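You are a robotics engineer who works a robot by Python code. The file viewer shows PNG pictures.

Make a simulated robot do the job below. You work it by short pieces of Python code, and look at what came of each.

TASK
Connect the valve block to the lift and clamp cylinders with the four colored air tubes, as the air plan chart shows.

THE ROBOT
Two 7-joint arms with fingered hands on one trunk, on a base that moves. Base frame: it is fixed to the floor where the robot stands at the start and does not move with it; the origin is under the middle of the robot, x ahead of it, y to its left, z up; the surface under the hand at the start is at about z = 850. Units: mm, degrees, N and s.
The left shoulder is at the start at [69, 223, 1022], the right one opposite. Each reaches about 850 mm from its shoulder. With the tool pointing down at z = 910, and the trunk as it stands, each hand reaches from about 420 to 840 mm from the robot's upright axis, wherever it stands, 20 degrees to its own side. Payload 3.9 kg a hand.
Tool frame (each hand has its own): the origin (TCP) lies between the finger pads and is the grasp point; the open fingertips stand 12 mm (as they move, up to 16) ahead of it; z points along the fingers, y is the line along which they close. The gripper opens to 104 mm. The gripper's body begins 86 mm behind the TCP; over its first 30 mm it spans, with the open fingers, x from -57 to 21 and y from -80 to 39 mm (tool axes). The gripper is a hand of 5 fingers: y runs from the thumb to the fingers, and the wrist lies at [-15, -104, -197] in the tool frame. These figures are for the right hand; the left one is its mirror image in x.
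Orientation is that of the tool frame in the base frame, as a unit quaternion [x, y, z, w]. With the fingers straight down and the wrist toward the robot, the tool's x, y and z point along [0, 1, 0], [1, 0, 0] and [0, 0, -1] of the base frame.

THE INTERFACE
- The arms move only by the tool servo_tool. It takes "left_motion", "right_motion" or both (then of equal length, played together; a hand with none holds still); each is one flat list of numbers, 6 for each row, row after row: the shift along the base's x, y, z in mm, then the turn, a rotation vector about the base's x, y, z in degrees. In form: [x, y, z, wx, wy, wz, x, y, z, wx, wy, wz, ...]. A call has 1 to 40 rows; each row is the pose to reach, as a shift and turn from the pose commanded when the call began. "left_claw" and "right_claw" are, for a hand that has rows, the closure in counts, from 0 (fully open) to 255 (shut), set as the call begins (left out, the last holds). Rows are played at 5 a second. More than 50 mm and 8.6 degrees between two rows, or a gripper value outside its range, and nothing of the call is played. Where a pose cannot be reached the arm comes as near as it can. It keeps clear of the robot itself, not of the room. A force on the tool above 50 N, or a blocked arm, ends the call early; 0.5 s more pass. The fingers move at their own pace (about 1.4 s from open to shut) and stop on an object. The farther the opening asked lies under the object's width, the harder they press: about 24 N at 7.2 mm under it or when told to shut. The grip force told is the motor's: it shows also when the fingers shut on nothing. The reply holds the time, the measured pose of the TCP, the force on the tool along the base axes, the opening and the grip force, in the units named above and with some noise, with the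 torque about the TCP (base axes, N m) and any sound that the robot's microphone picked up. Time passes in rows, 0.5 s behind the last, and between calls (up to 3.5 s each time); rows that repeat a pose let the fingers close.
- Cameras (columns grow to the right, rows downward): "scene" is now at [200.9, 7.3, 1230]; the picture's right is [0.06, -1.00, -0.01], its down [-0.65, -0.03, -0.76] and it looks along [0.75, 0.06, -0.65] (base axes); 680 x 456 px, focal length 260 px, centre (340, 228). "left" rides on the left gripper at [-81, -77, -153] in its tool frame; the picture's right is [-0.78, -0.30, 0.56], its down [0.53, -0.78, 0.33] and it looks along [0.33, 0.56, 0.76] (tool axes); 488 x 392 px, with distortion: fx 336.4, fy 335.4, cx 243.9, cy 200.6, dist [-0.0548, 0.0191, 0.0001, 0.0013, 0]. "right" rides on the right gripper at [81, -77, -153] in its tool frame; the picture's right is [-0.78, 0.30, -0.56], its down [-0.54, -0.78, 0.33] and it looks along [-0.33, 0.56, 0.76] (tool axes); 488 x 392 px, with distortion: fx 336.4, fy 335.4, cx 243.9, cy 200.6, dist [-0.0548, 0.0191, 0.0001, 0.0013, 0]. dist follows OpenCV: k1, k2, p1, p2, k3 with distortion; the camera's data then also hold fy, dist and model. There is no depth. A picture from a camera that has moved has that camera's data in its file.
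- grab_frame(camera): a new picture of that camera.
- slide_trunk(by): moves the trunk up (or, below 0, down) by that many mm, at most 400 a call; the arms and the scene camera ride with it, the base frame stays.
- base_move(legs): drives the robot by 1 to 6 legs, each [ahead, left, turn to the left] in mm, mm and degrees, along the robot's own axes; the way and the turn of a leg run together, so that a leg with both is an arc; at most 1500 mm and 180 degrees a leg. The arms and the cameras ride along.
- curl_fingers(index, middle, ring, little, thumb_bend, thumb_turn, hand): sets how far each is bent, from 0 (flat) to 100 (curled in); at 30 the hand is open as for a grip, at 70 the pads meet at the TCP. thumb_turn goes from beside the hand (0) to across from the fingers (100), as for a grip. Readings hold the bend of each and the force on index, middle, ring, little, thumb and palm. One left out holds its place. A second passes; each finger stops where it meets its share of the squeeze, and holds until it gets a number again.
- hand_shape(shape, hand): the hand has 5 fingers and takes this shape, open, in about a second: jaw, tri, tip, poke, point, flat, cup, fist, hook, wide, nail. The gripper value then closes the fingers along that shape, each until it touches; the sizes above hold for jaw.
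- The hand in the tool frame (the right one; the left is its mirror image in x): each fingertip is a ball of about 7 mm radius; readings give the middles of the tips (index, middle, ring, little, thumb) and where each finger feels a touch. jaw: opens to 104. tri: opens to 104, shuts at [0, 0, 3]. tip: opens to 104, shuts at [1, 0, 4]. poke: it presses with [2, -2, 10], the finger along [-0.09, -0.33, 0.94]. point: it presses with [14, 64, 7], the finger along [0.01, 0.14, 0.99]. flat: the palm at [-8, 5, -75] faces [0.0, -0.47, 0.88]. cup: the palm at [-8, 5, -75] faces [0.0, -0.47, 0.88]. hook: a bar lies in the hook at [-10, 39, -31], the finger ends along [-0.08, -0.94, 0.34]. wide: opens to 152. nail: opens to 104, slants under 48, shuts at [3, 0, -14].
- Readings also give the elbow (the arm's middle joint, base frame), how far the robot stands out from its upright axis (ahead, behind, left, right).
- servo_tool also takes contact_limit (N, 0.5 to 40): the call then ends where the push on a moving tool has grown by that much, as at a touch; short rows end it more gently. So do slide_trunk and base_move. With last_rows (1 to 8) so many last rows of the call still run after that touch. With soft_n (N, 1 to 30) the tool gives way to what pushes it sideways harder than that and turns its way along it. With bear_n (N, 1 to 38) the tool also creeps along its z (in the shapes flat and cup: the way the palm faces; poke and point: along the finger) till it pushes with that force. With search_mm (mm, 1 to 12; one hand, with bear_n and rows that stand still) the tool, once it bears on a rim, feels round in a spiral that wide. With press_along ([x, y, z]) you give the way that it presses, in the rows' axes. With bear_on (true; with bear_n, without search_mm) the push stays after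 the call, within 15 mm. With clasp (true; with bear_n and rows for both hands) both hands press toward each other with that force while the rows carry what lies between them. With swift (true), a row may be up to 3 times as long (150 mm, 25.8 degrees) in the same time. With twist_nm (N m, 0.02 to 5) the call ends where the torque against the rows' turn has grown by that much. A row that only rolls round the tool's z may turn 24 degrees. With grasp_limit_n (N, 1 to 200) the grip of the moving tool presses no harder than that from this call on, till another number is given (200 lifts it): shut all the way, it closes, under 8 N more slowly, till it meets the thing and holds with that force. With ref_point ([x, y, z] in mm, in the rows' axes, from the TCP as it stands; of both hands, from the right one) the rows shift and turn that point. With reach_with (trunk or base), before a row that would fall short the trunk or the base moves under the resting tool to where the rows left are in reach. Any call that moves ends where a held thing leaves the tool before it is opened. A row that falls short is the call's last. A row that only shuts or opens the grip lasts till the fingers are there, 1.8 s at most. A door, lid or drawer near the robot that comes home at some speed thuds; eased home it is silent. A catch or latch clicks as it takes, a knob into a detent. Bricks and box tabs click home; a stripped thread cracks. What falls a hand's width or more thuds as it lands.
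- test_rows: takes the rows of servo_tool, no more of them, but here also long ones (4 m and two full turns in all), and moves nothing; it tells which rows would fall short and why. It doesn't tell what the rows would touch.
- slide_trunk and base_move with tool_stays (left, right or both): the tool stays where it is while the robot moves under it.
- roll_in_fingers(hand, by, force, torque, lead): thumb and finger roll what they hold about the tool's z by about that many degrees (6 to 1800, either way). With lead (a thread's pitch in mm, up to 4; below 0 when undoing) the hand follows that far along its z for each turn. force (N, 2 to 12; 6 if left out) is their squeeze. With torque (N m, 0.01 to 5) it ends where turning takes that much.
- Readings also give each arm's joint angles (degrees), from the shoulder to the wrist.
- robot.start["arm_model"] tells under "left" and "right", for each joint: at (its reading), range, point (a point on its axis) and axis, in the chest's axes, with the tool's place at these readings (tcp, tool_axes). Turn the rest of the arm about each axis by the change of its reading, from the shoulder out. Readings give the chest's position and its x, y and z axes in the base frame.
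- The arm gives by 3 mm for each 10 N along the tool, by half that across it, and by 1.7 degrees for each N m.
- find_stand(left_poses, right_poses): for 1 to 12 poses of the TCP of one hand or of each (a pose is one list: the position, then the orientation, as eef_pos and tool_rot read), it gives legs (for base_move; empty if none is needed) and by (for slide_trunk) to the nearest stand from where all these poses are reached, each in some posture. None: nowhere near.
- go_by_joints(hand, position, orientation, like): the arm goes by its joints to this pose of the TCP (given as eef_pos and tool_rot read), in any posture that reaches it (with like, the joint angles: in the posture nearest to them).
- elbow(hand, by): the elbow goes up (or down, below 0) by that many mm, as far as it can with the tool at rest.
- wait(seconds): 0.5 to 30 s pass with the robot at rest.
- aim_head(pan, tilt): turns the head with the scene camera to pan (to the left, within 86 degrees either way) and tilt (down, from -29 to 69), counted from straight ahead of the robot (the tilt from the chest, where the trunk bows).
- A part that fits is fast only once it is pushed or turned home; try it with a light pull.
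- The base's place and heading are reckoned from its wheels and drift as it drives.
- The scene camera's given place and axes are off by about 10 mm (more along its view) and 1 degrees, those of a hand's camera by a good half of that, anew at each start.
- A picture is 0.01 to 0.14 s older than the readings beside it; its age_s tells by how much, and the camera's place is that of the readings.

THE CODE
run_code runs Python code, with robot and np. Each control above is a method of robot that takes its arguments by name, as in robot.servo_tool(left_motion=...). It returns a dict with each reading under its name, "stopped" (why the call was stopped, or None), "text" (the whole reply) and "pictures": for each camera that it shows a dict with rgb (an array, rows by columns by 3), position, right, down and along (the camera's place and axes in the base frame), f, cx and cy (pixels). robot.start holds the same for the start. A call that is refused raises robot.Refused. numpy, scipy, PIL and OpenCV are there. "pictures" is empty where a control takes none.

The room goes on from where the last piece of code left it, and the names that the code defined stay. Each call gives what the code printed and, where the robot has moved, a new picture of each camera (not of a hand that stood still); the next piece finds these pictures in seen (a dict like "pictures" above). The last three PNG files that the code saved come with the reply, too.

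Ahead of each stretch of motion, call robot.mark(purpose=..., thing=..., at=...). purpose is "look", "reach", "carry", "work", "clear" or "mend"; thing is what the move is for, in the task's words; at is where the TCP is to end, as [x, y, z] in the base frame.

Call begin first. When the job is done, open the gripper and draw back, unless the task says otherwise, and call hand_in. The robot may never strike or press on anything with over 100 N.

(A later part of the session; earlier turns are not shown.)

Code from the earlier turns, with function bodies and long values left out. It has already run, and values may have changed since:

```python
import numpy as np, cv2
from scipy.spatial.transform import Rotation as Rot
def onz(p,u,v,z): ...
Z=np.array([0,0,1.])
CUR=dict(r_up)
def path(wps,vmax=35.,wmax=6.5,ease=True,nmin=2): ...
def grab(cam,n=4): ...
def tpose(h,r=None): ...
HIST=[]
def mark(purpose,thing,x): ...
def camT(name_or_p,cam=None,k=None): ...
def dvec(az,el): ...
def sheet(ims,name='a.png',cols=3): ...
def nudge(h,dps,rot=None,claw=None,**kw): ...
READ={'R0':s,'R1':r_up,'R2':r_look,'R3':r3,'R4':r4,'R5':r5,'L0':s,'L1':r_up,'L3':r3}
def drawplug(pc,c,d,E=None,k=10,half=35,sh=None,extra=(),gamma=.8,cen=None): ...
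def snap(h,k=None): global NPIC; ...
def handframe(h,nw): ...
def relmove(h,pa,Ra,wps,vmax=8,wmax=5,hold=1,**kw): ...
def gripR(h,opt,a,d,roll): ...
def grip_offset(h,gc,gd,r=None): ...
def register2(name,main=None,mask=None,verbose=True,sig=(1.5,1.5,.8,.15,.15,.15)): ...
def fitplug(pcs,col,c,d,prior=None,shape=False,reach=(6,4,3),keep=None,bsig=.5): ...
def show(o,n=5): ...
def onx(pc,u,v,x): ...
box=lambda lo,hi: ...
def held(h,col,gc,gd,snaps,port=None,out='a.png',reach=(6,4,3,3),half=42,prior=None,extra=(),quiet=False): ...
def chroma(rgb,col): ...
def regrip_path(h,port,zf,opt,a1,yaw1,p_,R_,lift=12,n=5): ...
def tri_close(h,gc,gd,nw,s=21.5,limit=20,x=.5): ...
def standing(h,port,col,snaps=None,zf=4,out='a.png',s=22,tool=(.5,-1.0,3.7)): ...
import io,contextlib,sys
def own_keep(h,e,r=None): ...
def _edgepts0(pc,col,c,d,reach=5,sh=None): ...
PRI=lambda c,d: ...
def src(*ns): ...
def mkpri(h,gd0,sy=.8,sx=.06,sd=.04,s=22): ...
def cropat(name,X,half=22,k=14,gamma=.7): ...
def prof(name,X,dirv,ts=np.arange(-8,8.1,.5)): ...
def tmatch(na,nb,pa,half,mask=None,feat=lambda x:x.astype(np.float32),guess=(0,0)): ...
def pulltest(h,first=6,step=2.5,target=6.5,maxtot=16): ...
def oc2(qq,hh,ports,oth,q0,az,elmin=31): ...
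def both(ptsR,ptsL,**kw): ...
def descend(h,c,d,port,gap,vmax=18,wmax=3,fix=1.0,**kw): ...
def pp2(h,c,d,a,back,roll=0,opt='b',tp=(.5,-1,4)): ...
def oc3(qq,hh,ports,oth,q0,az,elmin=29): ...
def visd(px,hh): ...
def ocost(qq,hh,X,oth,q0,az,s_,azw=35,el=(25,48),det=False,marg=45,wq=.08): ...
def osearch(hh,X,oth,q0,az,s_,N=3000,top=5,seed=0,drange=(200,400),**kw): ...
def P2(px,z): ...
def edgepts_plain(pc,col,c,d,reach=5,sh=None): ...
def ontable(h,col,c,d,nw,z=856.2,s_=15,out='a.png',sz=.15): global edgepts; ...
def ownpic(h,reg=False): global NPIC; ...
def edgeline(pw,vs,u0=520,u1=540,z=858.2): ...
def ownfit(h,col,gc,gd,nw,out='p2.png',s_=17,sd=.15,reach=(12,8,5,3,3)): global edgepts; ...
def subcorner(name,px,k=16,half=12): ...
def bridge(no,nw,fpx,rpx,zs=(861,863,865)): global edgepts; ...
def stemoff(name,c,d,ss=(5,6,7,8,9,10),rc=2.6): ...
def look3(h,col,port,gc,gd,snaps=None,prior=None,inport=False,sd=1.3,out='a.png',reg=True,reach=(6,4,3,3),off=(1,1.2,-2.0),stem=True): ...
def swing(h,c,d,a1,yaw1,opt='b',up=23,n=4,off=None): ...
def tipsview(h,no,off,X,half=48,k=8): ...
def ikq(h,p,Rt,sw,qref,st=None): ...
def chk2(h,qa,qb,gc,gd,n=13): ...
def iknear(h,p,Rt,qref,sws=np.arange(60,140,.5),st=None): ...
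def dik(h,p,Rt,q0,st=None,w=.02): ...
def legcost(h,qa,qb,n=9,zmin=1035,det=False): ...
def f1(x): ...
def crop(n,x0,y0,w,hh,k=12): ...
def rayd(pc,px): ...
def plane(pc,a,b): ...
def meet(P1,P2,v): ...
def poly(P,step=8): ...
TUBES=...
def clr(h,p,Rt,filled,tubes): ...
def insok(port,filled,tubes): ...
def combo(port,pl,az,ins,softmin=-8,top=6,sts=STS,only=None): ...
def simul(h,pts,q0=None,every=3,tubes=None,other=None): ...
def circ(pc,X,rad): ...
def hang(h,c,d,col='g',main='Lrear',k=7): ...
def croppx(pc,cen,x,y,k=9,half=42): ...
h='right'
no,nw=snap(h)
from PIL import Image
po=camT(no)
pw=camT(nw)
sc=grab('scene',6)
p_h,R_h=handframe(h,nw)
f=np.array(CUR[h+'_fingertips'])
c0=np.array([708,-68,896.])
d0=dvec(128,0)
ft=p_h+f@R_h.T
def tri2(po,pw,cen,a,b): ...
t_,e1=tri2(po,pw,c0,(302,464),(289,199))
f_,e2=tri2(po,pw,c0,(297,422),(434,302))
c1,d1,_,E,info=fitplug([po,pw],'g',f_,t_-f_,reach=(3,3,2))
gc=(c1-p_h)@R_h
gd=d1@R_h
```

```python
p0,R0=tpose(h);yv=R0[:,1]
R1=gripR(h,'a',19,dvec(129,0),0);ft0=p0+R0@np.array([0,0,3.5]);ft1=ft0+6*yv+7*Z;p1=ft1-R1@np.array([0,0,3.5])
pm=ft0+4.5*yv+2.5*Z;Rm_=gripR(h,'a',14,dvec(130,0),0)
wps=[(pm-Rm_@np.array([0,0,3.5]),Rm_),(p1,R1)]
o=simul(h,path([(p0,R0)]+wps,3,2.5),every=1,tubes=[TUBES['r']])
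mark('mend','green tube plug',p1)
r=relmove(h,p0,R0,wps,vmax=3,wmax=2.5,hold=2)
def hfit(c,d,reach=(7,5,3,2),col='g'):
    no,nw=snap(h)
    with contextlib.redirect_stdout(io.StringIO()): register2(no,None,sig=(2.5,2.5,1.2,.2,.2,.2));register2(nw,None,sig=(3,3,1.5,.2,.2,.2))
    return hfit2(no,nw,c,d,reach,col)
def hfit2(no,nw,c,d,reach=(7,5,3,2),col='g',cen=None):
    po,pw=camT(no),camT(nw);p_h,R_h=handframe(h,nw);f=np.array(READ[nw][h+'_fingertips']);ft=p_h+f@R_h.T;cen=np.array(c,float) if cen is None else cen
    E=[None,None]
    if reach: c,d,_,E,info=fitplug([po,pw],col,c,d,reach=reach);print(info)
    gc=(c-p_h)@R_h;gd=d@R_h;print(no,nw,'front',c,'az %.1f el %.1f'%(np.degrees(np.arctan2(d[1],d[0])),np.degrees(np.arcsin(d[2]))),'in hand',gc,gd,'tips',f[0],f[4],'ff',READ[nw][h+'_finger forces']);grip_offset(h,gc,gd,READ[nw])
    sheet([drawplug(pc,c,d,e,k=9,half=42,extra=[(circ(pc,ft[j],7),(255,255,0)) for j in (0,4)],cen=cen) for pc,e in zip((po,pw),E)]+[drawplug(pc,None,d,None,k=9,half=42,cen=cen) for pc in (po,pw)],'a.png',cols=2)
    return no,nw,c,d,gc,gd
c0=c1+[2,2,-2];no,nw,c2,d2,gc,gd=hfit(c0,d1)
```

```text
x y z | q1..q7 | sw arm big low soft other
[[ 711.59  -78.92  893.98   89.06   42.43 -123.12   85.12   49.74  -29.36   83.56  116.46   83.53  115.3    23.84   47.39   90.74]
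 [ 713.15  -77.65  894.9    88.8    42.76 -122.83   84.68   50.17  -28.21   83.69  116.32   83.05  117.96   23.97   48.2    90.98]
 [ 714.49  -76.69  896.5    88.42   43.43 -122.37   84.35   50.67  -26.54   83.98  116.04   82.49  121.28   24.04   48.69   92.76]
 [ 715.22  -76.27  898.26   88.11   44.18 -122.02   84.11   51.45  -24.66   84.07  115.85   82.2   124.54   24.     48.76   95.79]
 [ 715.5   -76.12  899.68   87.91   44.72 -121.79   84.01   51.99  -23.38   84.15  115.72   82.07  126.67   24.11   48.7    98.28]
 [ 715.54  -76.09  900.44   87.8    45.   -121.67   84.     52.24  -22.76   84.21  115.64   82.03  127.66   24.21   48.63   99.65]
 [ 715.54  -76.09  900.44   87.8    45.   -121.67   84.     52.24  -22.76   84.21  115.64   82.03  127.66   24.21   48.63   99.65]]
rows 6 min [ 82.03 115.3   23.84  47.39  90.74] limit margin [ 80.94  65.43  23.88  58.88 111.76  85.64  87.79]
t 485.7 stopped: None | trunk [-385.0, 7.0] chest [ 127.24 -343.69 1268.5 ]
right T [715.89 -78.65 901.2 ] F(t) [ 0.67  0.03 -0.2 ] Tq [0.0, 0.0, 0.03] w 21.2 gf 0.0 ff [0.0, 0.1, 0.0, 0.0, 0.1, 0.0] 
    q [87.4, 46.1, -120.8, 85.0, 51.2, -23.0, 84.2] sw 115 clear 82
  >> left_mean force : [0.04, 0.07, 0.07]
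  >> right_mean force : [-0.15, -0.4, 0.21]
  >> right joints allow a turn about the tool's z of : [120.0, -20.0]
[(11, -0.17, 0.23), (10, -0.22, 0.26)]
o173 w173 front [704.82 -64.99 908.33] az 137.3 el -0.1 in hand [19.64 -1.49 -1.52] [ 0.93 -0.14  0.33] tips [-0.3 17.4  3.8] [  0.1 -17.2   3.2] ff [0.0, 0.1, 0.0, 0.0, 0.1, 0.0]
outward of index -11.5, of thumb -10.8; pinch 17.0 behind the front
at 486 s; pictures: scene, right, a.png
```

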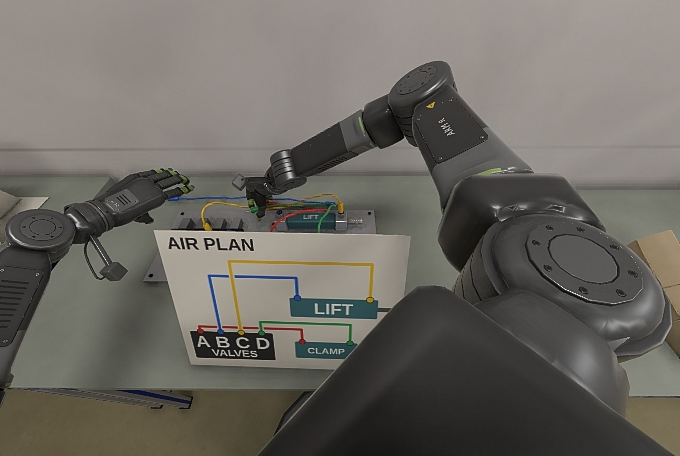

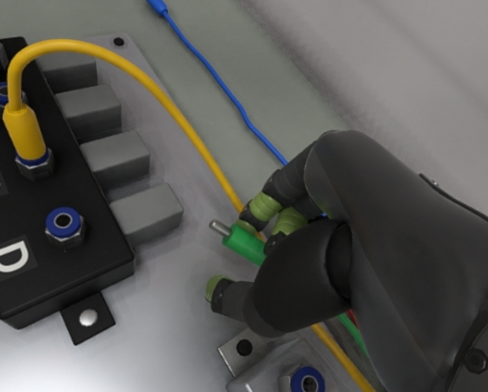

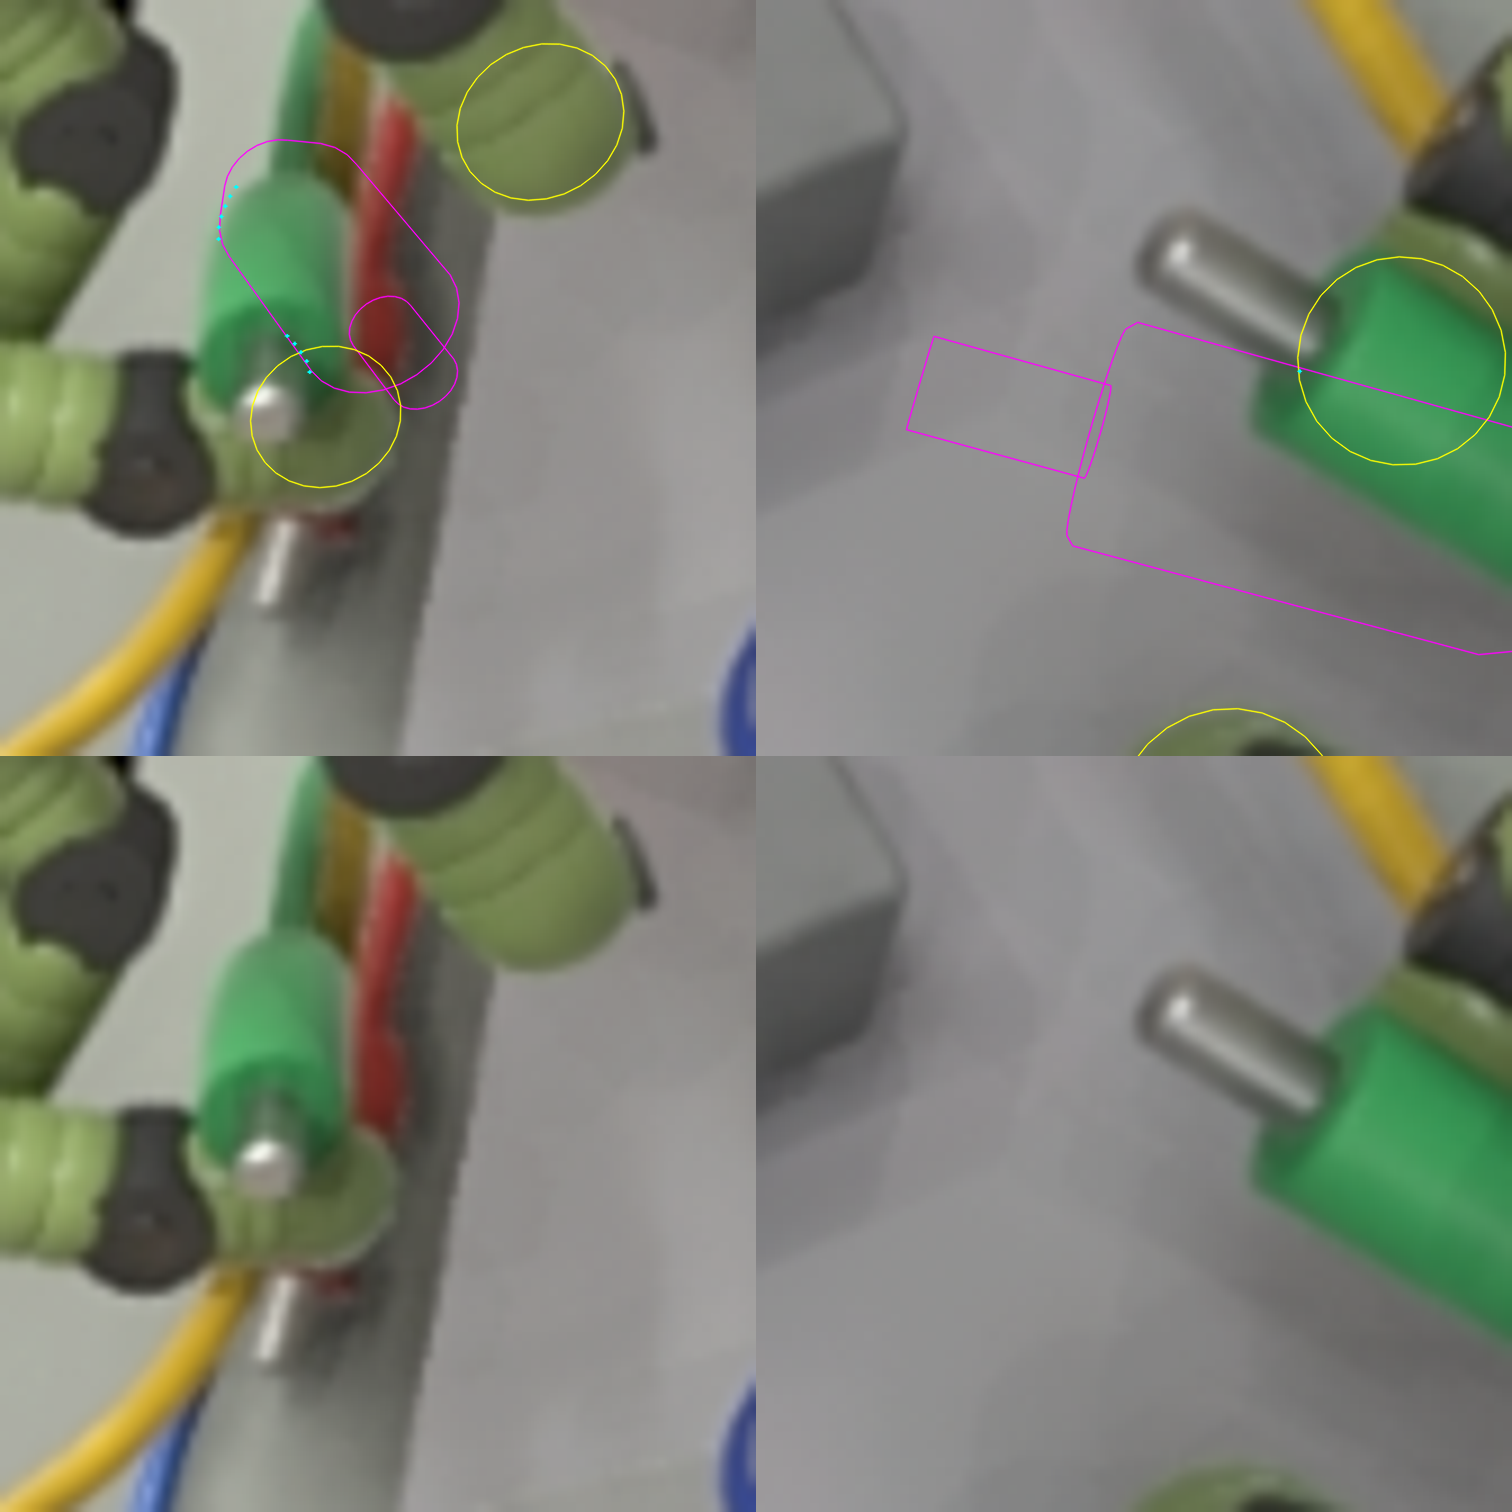

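```python
po,pw=camT(no),camT(nw)
t_,e1=tri2(po,pw,c0,(268,412),(412,245));f_,e2=tri2(po,pw,c0,(270,370),(565,345));print(t_,e1,f_,e2,np.linalg.norm(t_-f_))
no,nw,c2,d2,gc,gd=hfit2(no,nw,f_,dvec(127,12),reach=(4,3,2),cen=c0)
last=None
for r_ in HIST:
    if r_.get('right_shape')=='tip' or 'tip' in str(r_.get('right_shape')):
        f=np.array(r_['right_fingertips']);ff=r_['right_finger forces']
        if r_['right_gripper_width']<17:
            print(r_['time_s'],'w',r_['right_gripper_width'],'gf',r_['right_gripper_force'],'i',f[0],'t',f[4],'gap %.1f'%np.linalg.norm(f[0]-f[4]),ff[0],ff[4],r_['right_bend'][0],r_['right_bend'][4],[v for k,v in r_.items() if 'touch' in k and 'right' in k])
```

```text
e, None, None, [0.6, -5.6, 4.7]]]
309.1 w 7.8 gf 8.0 i [ 0.8 10.9  3.9] t [  1.3 -10.8   2.9] gap 21.7 7.1 7.0 66.0 67.0 [[[0.8, 7.4, 5.1], None, None, None, [0.8, -5.6, 4.1]]]
310.7 w 7.9 gf 7.8 i [ 0.8 10.9  3.9] t [  1.3 -10.8   2.9] gap 21.7 7.0 6.9 66.0 67.0 [[[0.6, 7.9, 4.8], None, None, None, [0.2, -5.9, 4.1]]]
313.1 w 16.6 gf 0.0 i [-0.4 15.5  4. ] t [  0.4 -16.7   2.3] gap 32.3 0.1 0.0 62.0 63.0 []
315.9 w 16.6 gf 0.1 i [-0.4 15.5  4. ] t [  0.4 -16.7   2.3] gap 32.3 0.0 0.1 62.0 63.0 []
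320.1 w 10.6 gf 3.8 i [ 0.4 11.3  3.8] t [  0.3 -13.3   3. ] gap 24.6 3.1 3.0 66.0 66.0 [[[0.5, 6.9, 2.0], None, None, None, [-2.3, -7.7, 3.5]]]
320.8 w 10.5 gf 4.2 i [ 0.4 11.3  3.8] t [  0.3 -13.3   3. ] gap 24.6 3.2 2.8 66.0 66.0 [[[1.2, 7.4, 2.5], None, None, None, [-2.0, -7.1, 2.6]]]
321.6 w 13.8 gf 0.1 i [ 1.  14.1  3.9] t [ -0.1 -16.    3.5] gap 30.1 0.2 0.1 64.0 64.0 []
323.2 w 8.7 gf 5.3 i [0.6 9.6 3.7] t [  0.1 -12.1   3.1] gap 21.7 5.8 4.6 67.0 66.0 [[[0.6, 7.0, 4.3], None, None, None, [-0.9, -5.7, 2.1]]]
324.8 w 8.7 gf 5.2 i [0.6 9.6 3.7] t [  0.1 -12.1   3.1] gap 21.7 4.6 4.6 67.0 66.0 [[[0.3, 6.3, 2.7], None, None, None, [-0.6, -7.1, 1.9]]]
332.3 w 9.8 gf 9.7 i [1.2 9.9 3.2] t [ -1.2 -11.4   1.9] gap 21.5 9.5 9.6 67.0 66.0 [[[0.9, 6.3, 4.9], None, None, None, [-0.9, -6.9, 3.6]]]
334.5 w 9.0 gf 7.4 i [ 1.5 10.6  4.2] t [  0.8 -11.8   2.9] gap 22.4 6.0 6.0 66.0 66.0 [[[2.4, 5.9, 3.9], None, None, None, [0.8, -7.1, 4.8]]]
336.5 w 10.4 gf 4.4 i [ 1.5 10.6  4.2] t [  0.4 -12.5   1.4] gap 23.3 5.4 6.5 66.0 65.0 [[[2.2, 6.3, 3.8], None, None, None, [0.7, -6.7, 3.9]]]
337.8 w 10.4 gf 4.6 i [ 1.5 10.6  4.2] t [  0.8 -13.3   2. ] gap 24.0 5.8 7.0 66.0 65.0 [[[1.8, 7.8, 4.0], None, None, None, [0.8, -8.0, 3.7]]]
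339.1 w 9.1 gf 12.9 i [0.6 9.6 4. ] t [  2.2 -12.6   3.1] gap 22.3 10.4 10.6 67.0 66.0 [[[1.8, 5.6, 4.4], None, None, None, [1.8, -6.2, 4.5]]]
346.1 w 8.5 gf 13.0 i [0.6 9.6 4. ] t [  0.4 -11.6   3.5] gap 21.2 10.7 10.6 67.0 66.0 [[[2.4, 5.9, 4.7], None, None, None, [0.6, -7.2, 4.3]]]
347.3 w 7.9 gf 13.4 i [0.6 9.6 4. ] t [  0.4 -11.6   3.5] gap 21.2 11.2 11.2 67.0 67.0 [[[1.7, 6.5, 4.4], None, None, None, [1.0, -7.6, 3.3]]]
349.8 w 7.7 gf 13.0 i [0.6 9.6 4. ] t [  1.8 -12.1   3.6] gap 21.7 10.6 12.1 67.0 67.0 [[[2.5, 6.3, 3.6], None, None, None, [2.1, -7.2, 4.0]]]
351.7 w 7.6 gf 13.1 i [0.6 9.6 4. ] t [ -0.6 -11.7   3.4] gap 21.3 11.3 11.9 67.0 67.0 [[[2.2, 5.8, 4.8], None, None, None, [0.8, -6.7, 3.8]]]
352.9 w 7.6 gf 13.2 i [0.6 9.6 4. ] t [ -0.6 -11.7   3.4] gap 21.3 11.4 11.8 67.0 67.0 [[[2.7, 6.2, 4.2], None, None, None, [-0.2, -6.8, 4.0]]]
360.0 w 3.3 gf 11.3 i [1.6 8.5 5.7] t [ -0.3 -13.5   2.7] gap 22.3 13.5 15.1 66.0 66.0 [[[1.5, 6.4, 3.7], None, None, None, [-0.4, -7.9, 3.4]]]
362.6 w 0.8 gf 24.2 i [3.7 1.2 2.8] t [ 3.7 -6.3  1.6] gap 7.6 1.2 0.0 71.0 69.0 [[[1.2, 3.5, -13.8], None, None, None, None]]
367.4 w 4.8 gf 10.8 i [ 3.  10.1  4.6] t [  0.1 -13.1   2.8] gap 23.4 10.8 11.6 67.0 67.0 [[[3.6, 5.4, 5.2], None, None, None, [1.4, -8.4, 4.4]]]
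368.3 w 3.0 gf 24.1 i [2.2 8.5 3.6] t [ -3.6 -11.6   3. ] gap 20.9 22.2 23.8 67.0 67.0 [[[0.7, 5.3, 3.4], None, None, None, [-3.3, -7.6, 3.9]]]
368.8 w 2.4 gf 23.9 i [2.2 8.5 3.6] t [ -5.9 -11.6   3. ] gap 21.7 22.2 23.2 68.0 67.0 [[[-0.2, 4.8, 4.2], None, None, None, [-2.9, -8.1, 3.5]]]
369.3 w 2.2 gf 23.7 i [1.9 8.2 4.5] t [ -5.9 -11.6   3. ] gap 21.3 21.6 23.0 68.0 67.0 [[[1.3, 6.0, 4.6], None, None, None, [-4.2, -8.3, 3.0]]]
370.1 w 2.2 gf 23.9 i [1.9 8.2 4.5] t [ -5.9 -11.6   3. ] gap 21.3 22.9 26.3 68.0 67.0 [[[1.3, 5.0, 3.8], None, None, None, [-4.5, -7.7, 2.6]]]
383.5 w 10.6 gf 6.5 i [ 1.  11.9  4.1] t [  1.2 -10.7   3.3] gap 22.6 7.3 8.5 66.0 67.0 [[[1.1, 7.1, 4.2], None, None, None, [-0.7, -6.0, 6.1]]]
385.4 w 8.2 gf 5.4 i [ 1.  11.9  4.1] t [  1.2 -10.7   3.3] gap 22.6 4.6 4.4 65.0 68.0 [[[-0.2, 7.4, 5.0], None, None, None, [0.7, -5.7, 5.4]]]
388.2 w 8.5 gf 5.4 i [ 1.  11.9  4.1] t [  1.8 -11.1   2.1] gap 23.1 3.8 4.0 66.0 68.0 [[[1.9, 6.8, 4.9], None, None, None, [0.9, -5.9, 5.0]]]
390.7 w 9.9 gf 3.6 i [ 0.8 12.1  3. ] t [  0.8 -12.6   3. ] gap 24.7 2.9 3.5 67.0 67.0 [[[0.0, 6.6, 4.6], None, None, None, [0.3, -5.3, 5.1]]]
392.5 w 10.9 gf 4.5 i [ 1.  11.   2.8] t [  1.6 -10.9   3.3] gap 21.9 6.1 5.0 68.0 68.0 [[[-1.6, 9.6, 5.4], None, None, None, [-0.4, -8.2, 4.7]]]
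395.1 w 15.1 gf 0.0 i [ 0.2 15.9  4.5] t [  2.1 -14.    2.4] gap 30.0 0.3 0.1 63.0 65.0 [[[-5.1, 12.9, 6.6], None, None, None, None]]
396.6 w 12.5 gf 4.5 i [ 0.5 14.8  2.8] t [  0.4 -11.9   3. ] gap 26.7 4.1 5.1 65.0 67.0 [[[1.2, 8.6, 3.8], None, None, None, [-0.4, -5.8, 4.3]]]
398.3 w 11.3 gf 6.4 i [ 1.3 13.9  4.3] t [ -0.4 -10.6   3.1] gap 24.6 5.5 5.6 64.0 67.0 [[[1.3, 8.2, 4.2], None, None, None, [-0.6, -3.6, 3.0]]]
404.3 w 11.3 gf 9.6 i [ 1.8 12.7  2.9] t [  0.6 -10.4   2.6] gap 23.1 8.6 8.6 65.0 68.0 [[[1.0, 9.0, 2.7], None, None, None, [-0.4, -5.6, 3.1]]]
408.1 w 11.4 gf 9.8 i [ 1.8 12.7  2.9] t [  0.6 -10.4   2.6] gap 23.1 8.2 8.2 66.0 68.0 [[[0.5, 9.4, 2.5], None, None, None, [1.4, -4.8, 3.5]]]
410.1 w 11.4 gf 10.1 i [ 1.8 12.7  2.9] t [  0.6 -10.4   2.6] gap 23.1 8.2 8.2 66.0 68.0 [[[1.0, 8.8, 3.0], None, None, None, [1.1, -5.1, 2.4]]]
412.7 w 10.1 gf 21.9 i [ 1.  11.3  3. ] t [ -0.5 -10.1   2.7] gap 21.5 19.6 19.7 68.0 69.0 [[[1.4, 8.1, 2.7], None, None, None, [-0.1, -5.0, 2.9]]]
414.9 w 10.2 gf 22.0 i [ 1.  11.3  3. ] t [ 1.1 -9.5  2.2] gap 20.8 19.3 19.9 67.0 68.0 [[[1.1, 8.3, 2.2], None, None, None, [-0.8, -4.3, 2.8]]]
416.2 w 10.2 gf 24.2 i [ 1.  11.3  3. ] t [-2.  -9.6  2.8] gap 21.1 21.4 22.7 68.0 68.0 [[[0.6, 8.1, 2.5], None, None, None, [-1.4, -5.5, 3.0]]]
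417.6 w 9.7 gf 24.3 i [ 1.3 12.5  3. ] t [-5.2 -8.3  2.4] gap 21.8 23.2 24.3 66.0 68.0 [[[0.7, 8.6, 3.2], None, None, None, [-5.4, -5.3, 2.4]]]
418.7 w 9.7 gf 24.1 i [ 1.3 12.5  3. ] t [ -4.3 -10.2   2.4] gap 23.4 23.1 23.4 66.0 68.0 [[[1.2, 9.1, 2.9], None, None, None, [-4.0, -5.4, 2.3]]]
419.3 w 9.7 gf 24.2 i [ 1.3 12.5  3. ] t [ -4.3 -10.2   2.4] gap 23.4 23.3 23.4 66.0 68.0 [[[1.2, 9.0, 2.8], None, None, None, [-4.0, -5.2, 1.8]]]
419.9 w 9.8 gf 24.1 i [ 1.3 12.5  3. ] t [ -4.3 -10.2   2.4] gap 23.4 23.4 22.2 66.0 68.0 [[[1.6, 8.9, 2.4], None, None, None, [-3.9, -4.9, 2.7]]]
420.8 w 9.8 gf 24.0 i [ 1.3 12.5  3. ] t [-2.9 -9.3  1.2] gap 22.3 23.9 21.9 66.0 68.0 [[[1.0, 8.8, 3.3], None, None, None, [-3.3, -5.4, 2.3]]]
421.3 w 9.4 gf 23.5 i [ 0.3 12.6  3.3] t [-2.9 -9.3  1.2] gap 22.2 23.8 21.3 66.0 68.0 [[[1.1, 8.9, 4.0], None, None, None, [-2.5, -4.4, 1.3]]]
422.0 w 9.4 gf 23.6 i [ 1.1 12.5  4.2] t [-2.9 -9.3  1.2] gap 22.4 24.3 21.2 66.0 68.0 [[[0.4, 9.5, 3.8], None, None, None, [-3.4, -3.7, 1.7]]]
433.4 w 13.3 gf 0.1 i [ 0.6 13.7  2.9] t [  1.4 -16.5   2. ] gap 30.2 0.1 1.8 63.0 65.0 [[None, None, None, None, [-4.8, -16.5, 12.8]]]
436.1 w 12.3 gf 0.1 i [ 1.5 13.3  4.3] t [ -0.4 -15.5   2.7] gap 28.9 0.0 2.4 64.0 65.0 [[None, None, None, None, [-6.0, -17.0, 10.7]]]
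440.1 w 11.8 gf 0.1 i [ 1.5 11.9  3.6] t [  0.2 -14.9   2.6] gap 26.9 0.0 2.0 66.0 66.0 [[None, None, None, None, [-5.1, -15.0, 12.0]]]
441.6 w 12.4 gf 0.0 i [ 1.5 11.9  3.6] t [ -1.1 -13.6   3. ] gap 25.6 0.0 0.6 66.0 65.0 [[None, None, None, None, [-6.7, -13.1, 11.3]]]
447.6 w 9.5 gf 9.2 i [ 0.5 10.   3.4] t [ -0.5 -13.7   3. ] gap 23.7 9.9 7.6 68.0 65.0 [[[-0.3, 6.5, 6.5], None, None, None, [-0.4, -7.9, 3.5]]]
452.1 w 9.5 gf 9.8 i [ 2.  10.5  3.3] t [ -0.3 -12.4   2.2] gap 23.0 7.6 7.3 67.0 65.0 [[[0.6, 5.2, 4.5], None, None, None, [0.7, -6.6, 4.8]]]
455.4 w 0.0 gf 21.0 i [3.1 2.2 3.9] t [-2.9 -5.   2.1] gap 9.5 0.0 0.0 70.0 71.0 []
465.3 w 13.1 gf 0.3 i [ 0.8 11.2  4.5] t [  2.  -13.9   1.6] gap 25.3 0.6 3.1 65.0 64.0 [[[-0.2, 5.4, 5.1], None, None, None, [-3.4, -18.9, -4.3]]]
467.3 w 7.6 gf 4.6 i [ 1.1 10.6  3.3] t [ -0.1 -12.2   3.1] gap 22.8 4.1 3.9 66.0 67.0 [[[0.2, 6.6, 5.3], None, None, None, [0.1, -7.0, 5.5]]]
473.2 w 0.2 gf 7.0 i [2.1 3.3 4.7] t [ 0.9 -7.3  2.9] gap 10.8 0.0 0.0 70.0 70.0 []
481.2 w 12.8 gf 2.9 i [2.3 5.9 1.7] t [ 1.2 -9.9  1.5] gap 15.8 0.2 0.1 71.0 65.0 []
at 486 s; pictures: a.png
```

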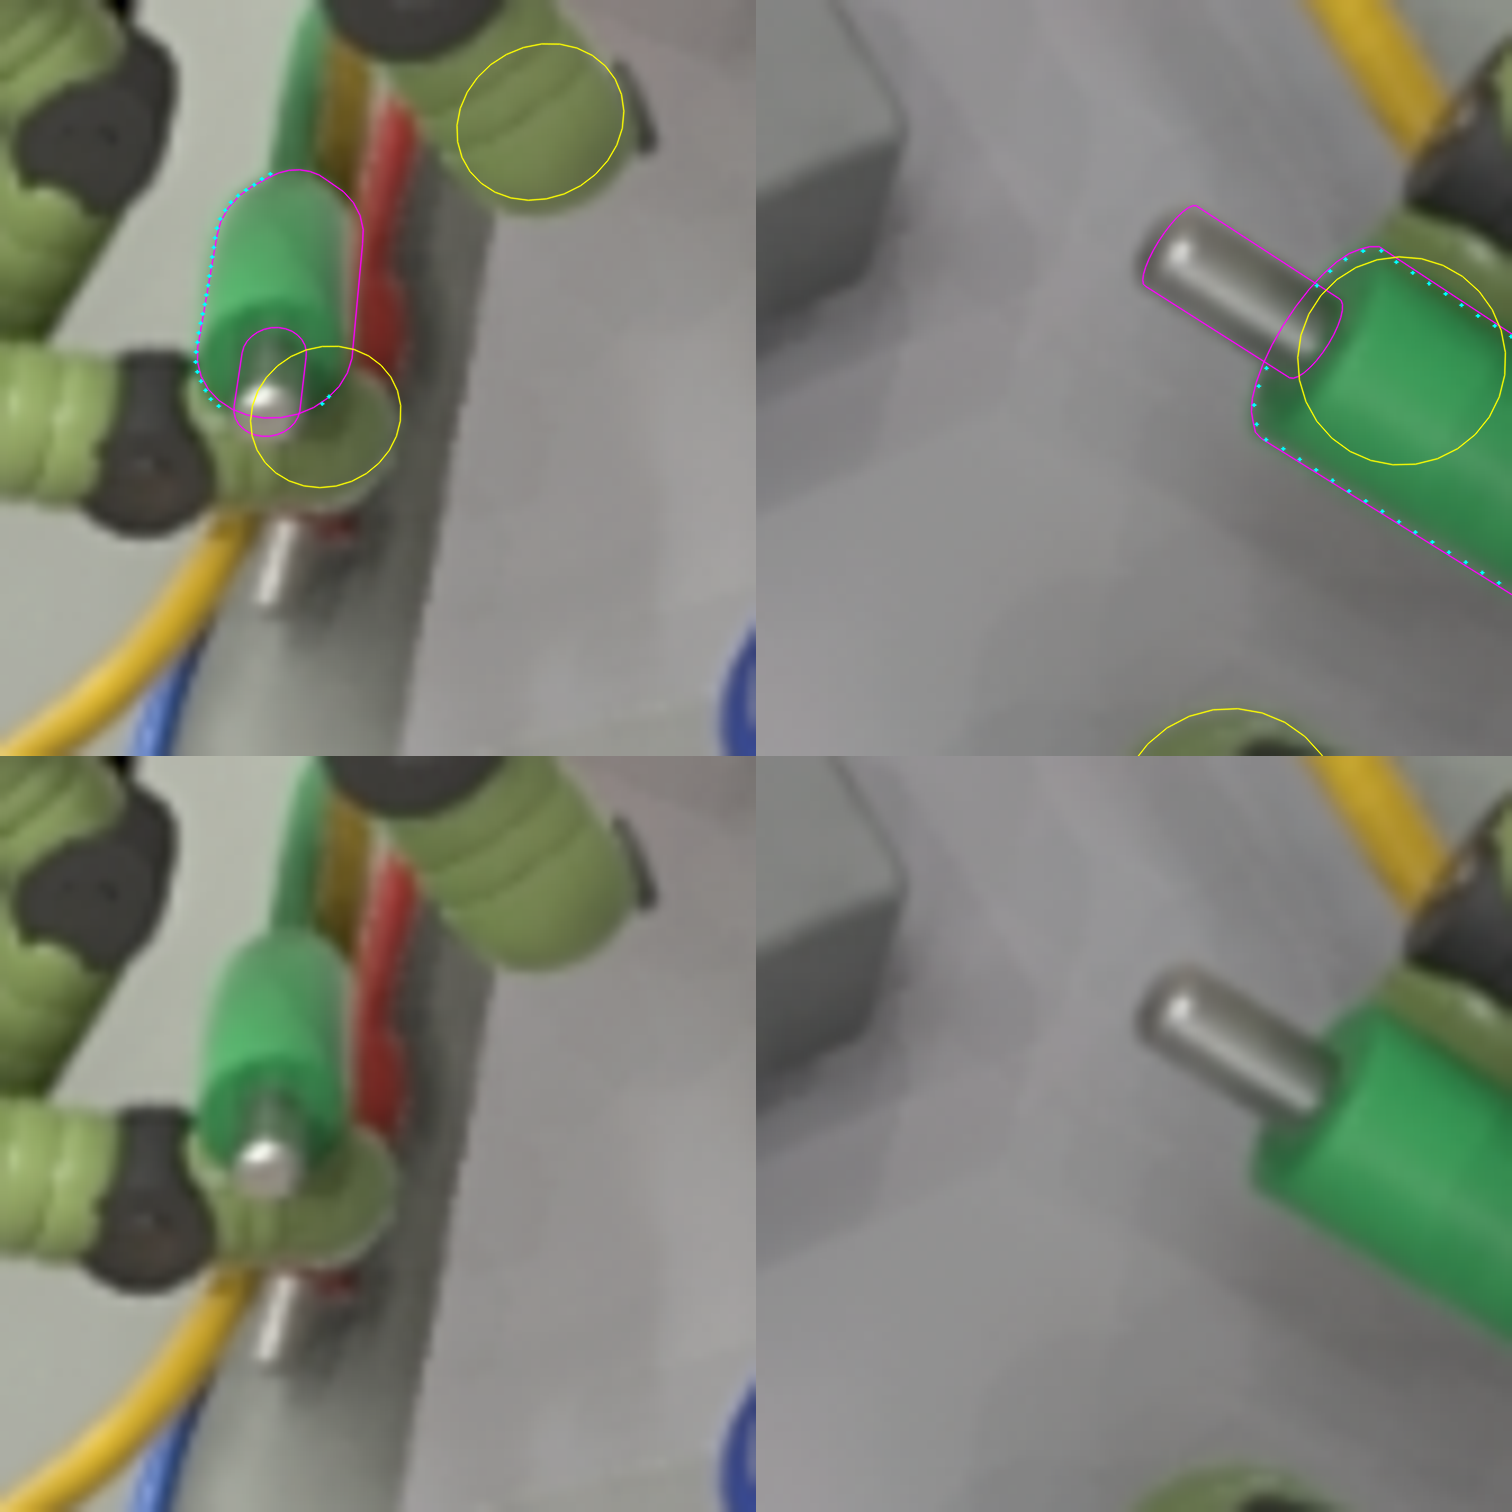

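```python
print(c2,d2,gc,gd);grip_offset(h,gc,gd)
Image.fromarray(po['rgb']).crop((330,0,488,200)).resize((948,1200),Image.BICUBIC).rotate(-90,expand=True).save('o.png')
Image.fromarray(pw['rgb']).resize((1220,980),Image.BICUBIC).save('w.png')
sc=grab('scene',10);Image.fromarray(sc['rgb']).crop((150,160,390,250)).resize((1680,630),Image.LANCZOS).save('s.png')
for k_,v_ in TUBES.items(): print(k_,v_[::max(1,len(v_)//10)].round(0).tolist())
```

```text
[719.67 -65.92 909.8 ] [-0.59  0.75  0.31] [10.58  9.45 -6.17] [1.   0.01 0.02]
outward of index -10.2, of thumb -9.6; pinch 10.6 behind the front
y [[645.0, 27.0, 940.0], [663.0, 26.0, 983.0], [704.0, 8.0, 976.0], [723.0, -24.0, 948.0], [732.0, -63.0, 919.0], [737.0, -108.0, 903.0], [740.0, -154.0, 897.0], [742.0, -195.0, 921.0], [742.0, -234.0, 952.0], [728.0, -276.0, 981.0], [716.0, -307.0, 978.0]]
r [[590.0, -160.0, 950.0], [594.0, -168.0, 973.0], [605.0, -182.0, 981.0], [624.0, -200.0, 985.0], [641.0, -215.0, 983.0], [658.0, -230.0, 976.0], [675.0, -245.0, 964.0], [692.0, -256.0, 951.0], [708.0, -264.0, 939.0], [725.0, -270.0, 925.0], [742.0, -275.0, 909.0], [759.0, -279.0, 892.0]]
g [[591.0, -270.0, 950.0], [596.0, -270.0, 979.0], [607.0, -270.0, 985.0], [632.0, -269.0, 981.0], [659.0, -268.0, 975.0], [679.0, -268.0, 966.0], [697.0, -269.0, 950.0], [715.0, -270.0, 933.0], [734.0, -270.0, 917.0], [753.0, -270.0, 903.0], [772.0, -270.0, 888.0], [791.0, -270.0, 874.0], [810.0, -270.0, 860.0]]
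at 486 s; pictures: o.png, w.png, s.png
```

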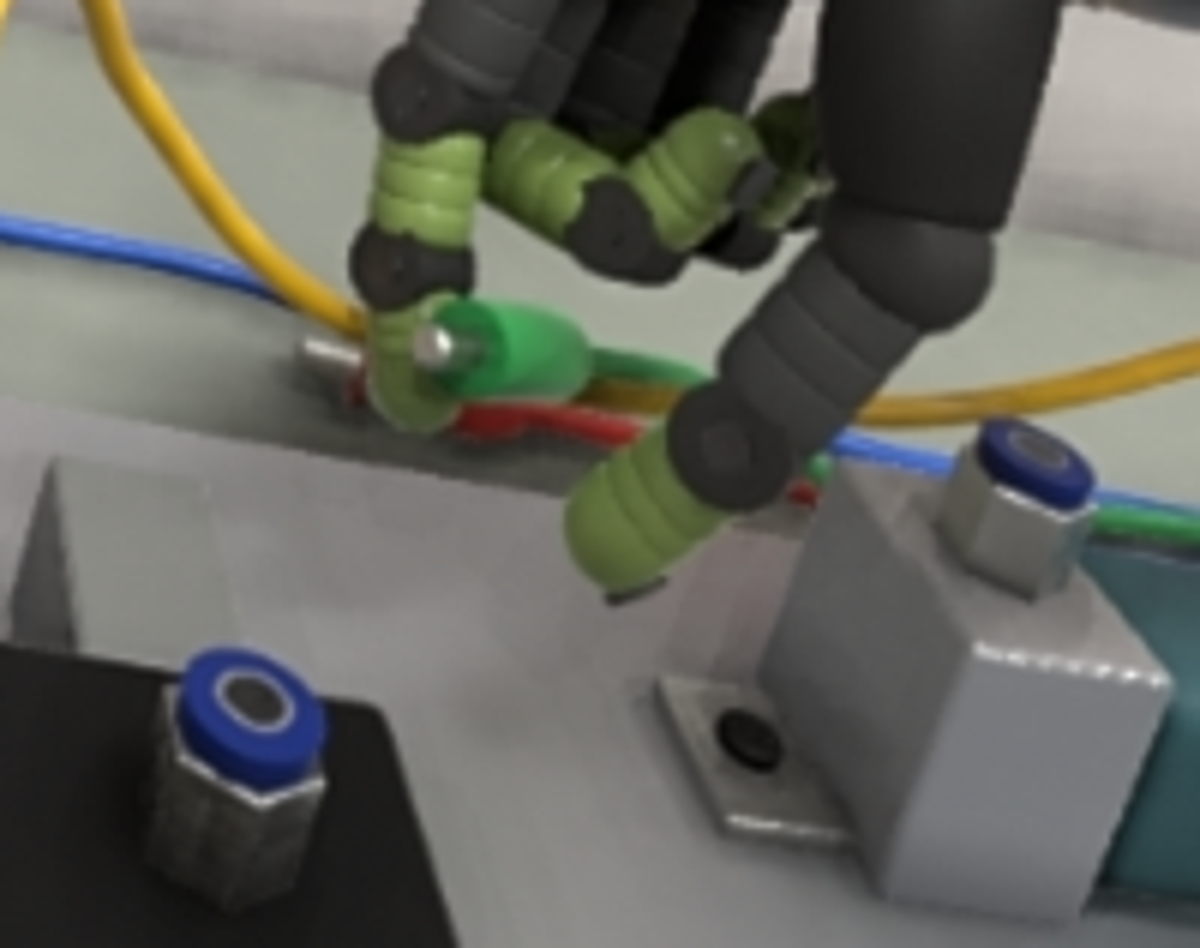

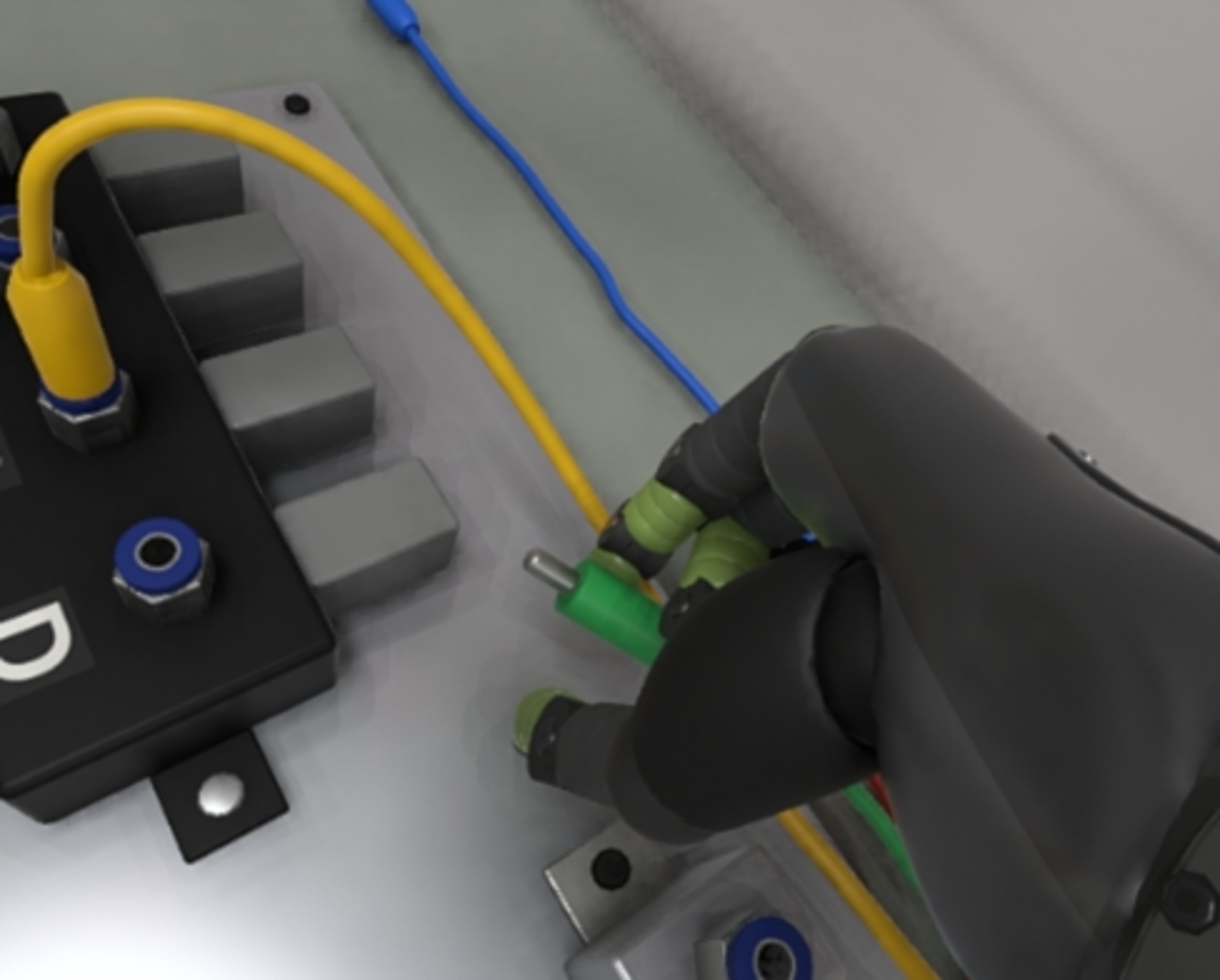

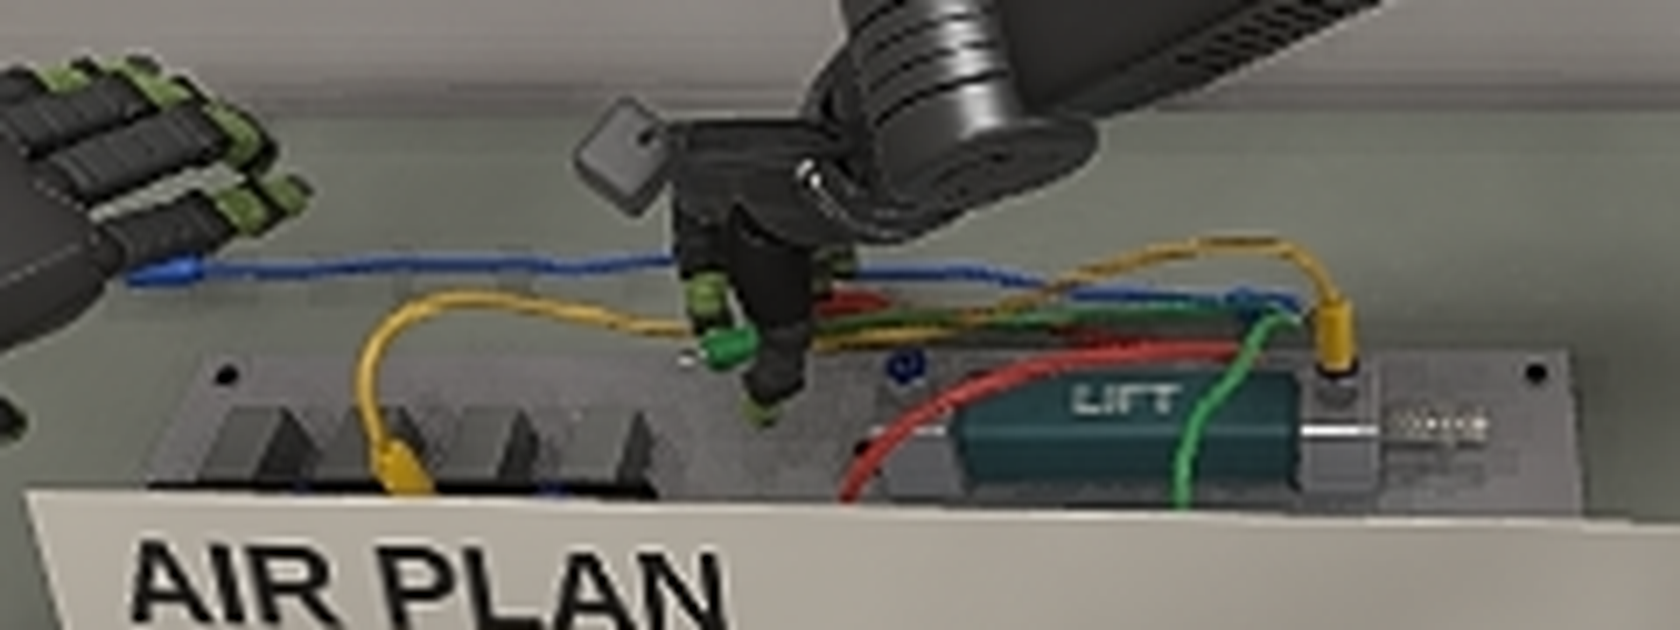

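```python
p0,R0=tpose(h);tp0=np.array([0,0,3.5]);ft0=p0+R0@tp0;yv=R0[:,1];xh=dvec(129,0)
Rr=gripR(h,'a',22,xh,15);print('y axis',Rr[:,1]);sg=1 if Rr[2,1]>0 else -1
R1=gripR(h,'a',22,xh,sg*18);ftA=ft0+3*yv-3*xh+2*Z;ftB=ft0+3*yv-6*xh+14*Z
wps=[(ftA-R0@tp0,R0),(ftB-R1@tp0,R1)]
pts=[(p0+(wps[0][0]-p0)*t,R0) for t in (.33,.66,1)]+path(wps,3,3)
o=simul(h,pts,every=2,tubes=[TUBES['r']])
```

```text
y axis [ 0.75  0.61 -0.26]
   x y z | q1..q7 | sw arm big low soft other
[[ 717.28  -78.8   901.87   87.58   45.76 -121.12   84.37   51.9   -22.67   83.61  115.18   82.15  128.36   22.74   48.72  103.25]
 [ 720.1   -79.09  903.22   88.03   45.68 -121.62   83.94   53.02  -22.23   82.75  115.6    83.15  130.69   23.2    51.29  103.34]
 [ 720.35  -79.72  905.63   83.98   48.39 -116.06   86.3    41.89  -23.33   88.55  111.37   76.81  124.9    21.45   42.64  112.62]
 [ 720.74  -80.69  909.34   76.98   51.7  -107.54   89.31   26.75  -24.64   95.78  105.69   67.99  117.15   18.95   29.47  123.41]
 [ 721.12  -81.66  913.05   69.46   54.01  -99.3    91.57   12.74  -25.41  102.31  100.96   60.66  111.11   16.64   16.67  126.8 ]
 [ 721.33  -82.17  915.     65.36   54.84  -95.05   92.46    5.54  -25.63  105.71   98.74   57.34  108.74   15.49   10.16  127.05]
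 [ 721.33  -82.17  915.     65.36   54.84  -95.05   92.46    5.54  -25.63  105.71   98.74   57.34  108.74   15.49   10.16  127.05]]
rows 11 min [ 57.34 108.74  15.49  10.16 103.25] limit margin [ 81.97  68.68  25.38  51.54 110.98  89.37  66.29]
at 486 s; pictures: none, as the robot has not moved
```

```python
R1=gripR(h,'a',22,xh,sg*9);ftA=ft0+4*yv-3*xh+2*Z;ftB=ft0+4*yv-6*xh+18*Z
pA=ftA-R0@tp0;pB=ftB-R1@tp0
pts=[(p0+(pA-p0)*t,R0) for t in (.33,.66,1)]+path([(pA,R0),(pB,R1)],3.5,3);pts+=[pts[-1]]*2
o=simul(h,pts,every=0,tubes=[TUBES['r']])
mark('mend','green tube plug',pB)
r=nudge(h,[p-p0 for p,Rm in pts],[np.degrees(Rot.from_matrix(Rm@R0.T).as_rotvec()) for p,Rm in pts],claw=223,grasp_limit_n=4)
p_,R_=tpose(h);c0=p_+R_@np.array([10,0,-2.]);no,nw,_,_,_,_=hfit(c0,R_[:,0],reach=None)
print([v for k,v in r.items() if 'touch' in k and 'right' in k])
```

```text
rows 12 min [ 72.85 118.77  22.83  38.32 102.63] limit margin [ 81.9   68.52  25.25  54.44 110.64  91.79  77.6 ]
t 488.2 stopped: None | trunk [-385.0, 7.0] chest [ 127.2  -343.78 1268.5 ]
right T [724.1  -79.17 919.  ] F(t) [-0.17 -0.14  0.2 ] Tq [0.02, -0.02, 0.0] w 13.3 gf 0.1 ff [0.0, 0.1, 0.0, 0.1, 0.0, 0.0] 
    q [79.3, 52.3, -108.9, 89.5, 31.1, -23.4, 93.7] sw 106 clear 74
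  >> left_mean force : [-0.1, -0.41, 0.17]
  >> right_mean force : [-0.11, 0.48, -0.07]
  >> right joints allow a turn about the tool's z of : [150.0, -100.0]
o174 w174 front [718.07 -73.07 924.52] az 132.5 el 21.6 in hand [11.15 -0.93 -3.23] [ 1. -0. -0.] tips [ 0.3 14.2  4.1] [  0.  -14.4   2.8] ff [0.0, 0.1, 0.0, 0.1, 0.0, 0.0]
outward of index -7.3, of thumb -6.0; pinch 11.0 behind the front
[]
at 488 s; pictures: scene, right, a.png
```

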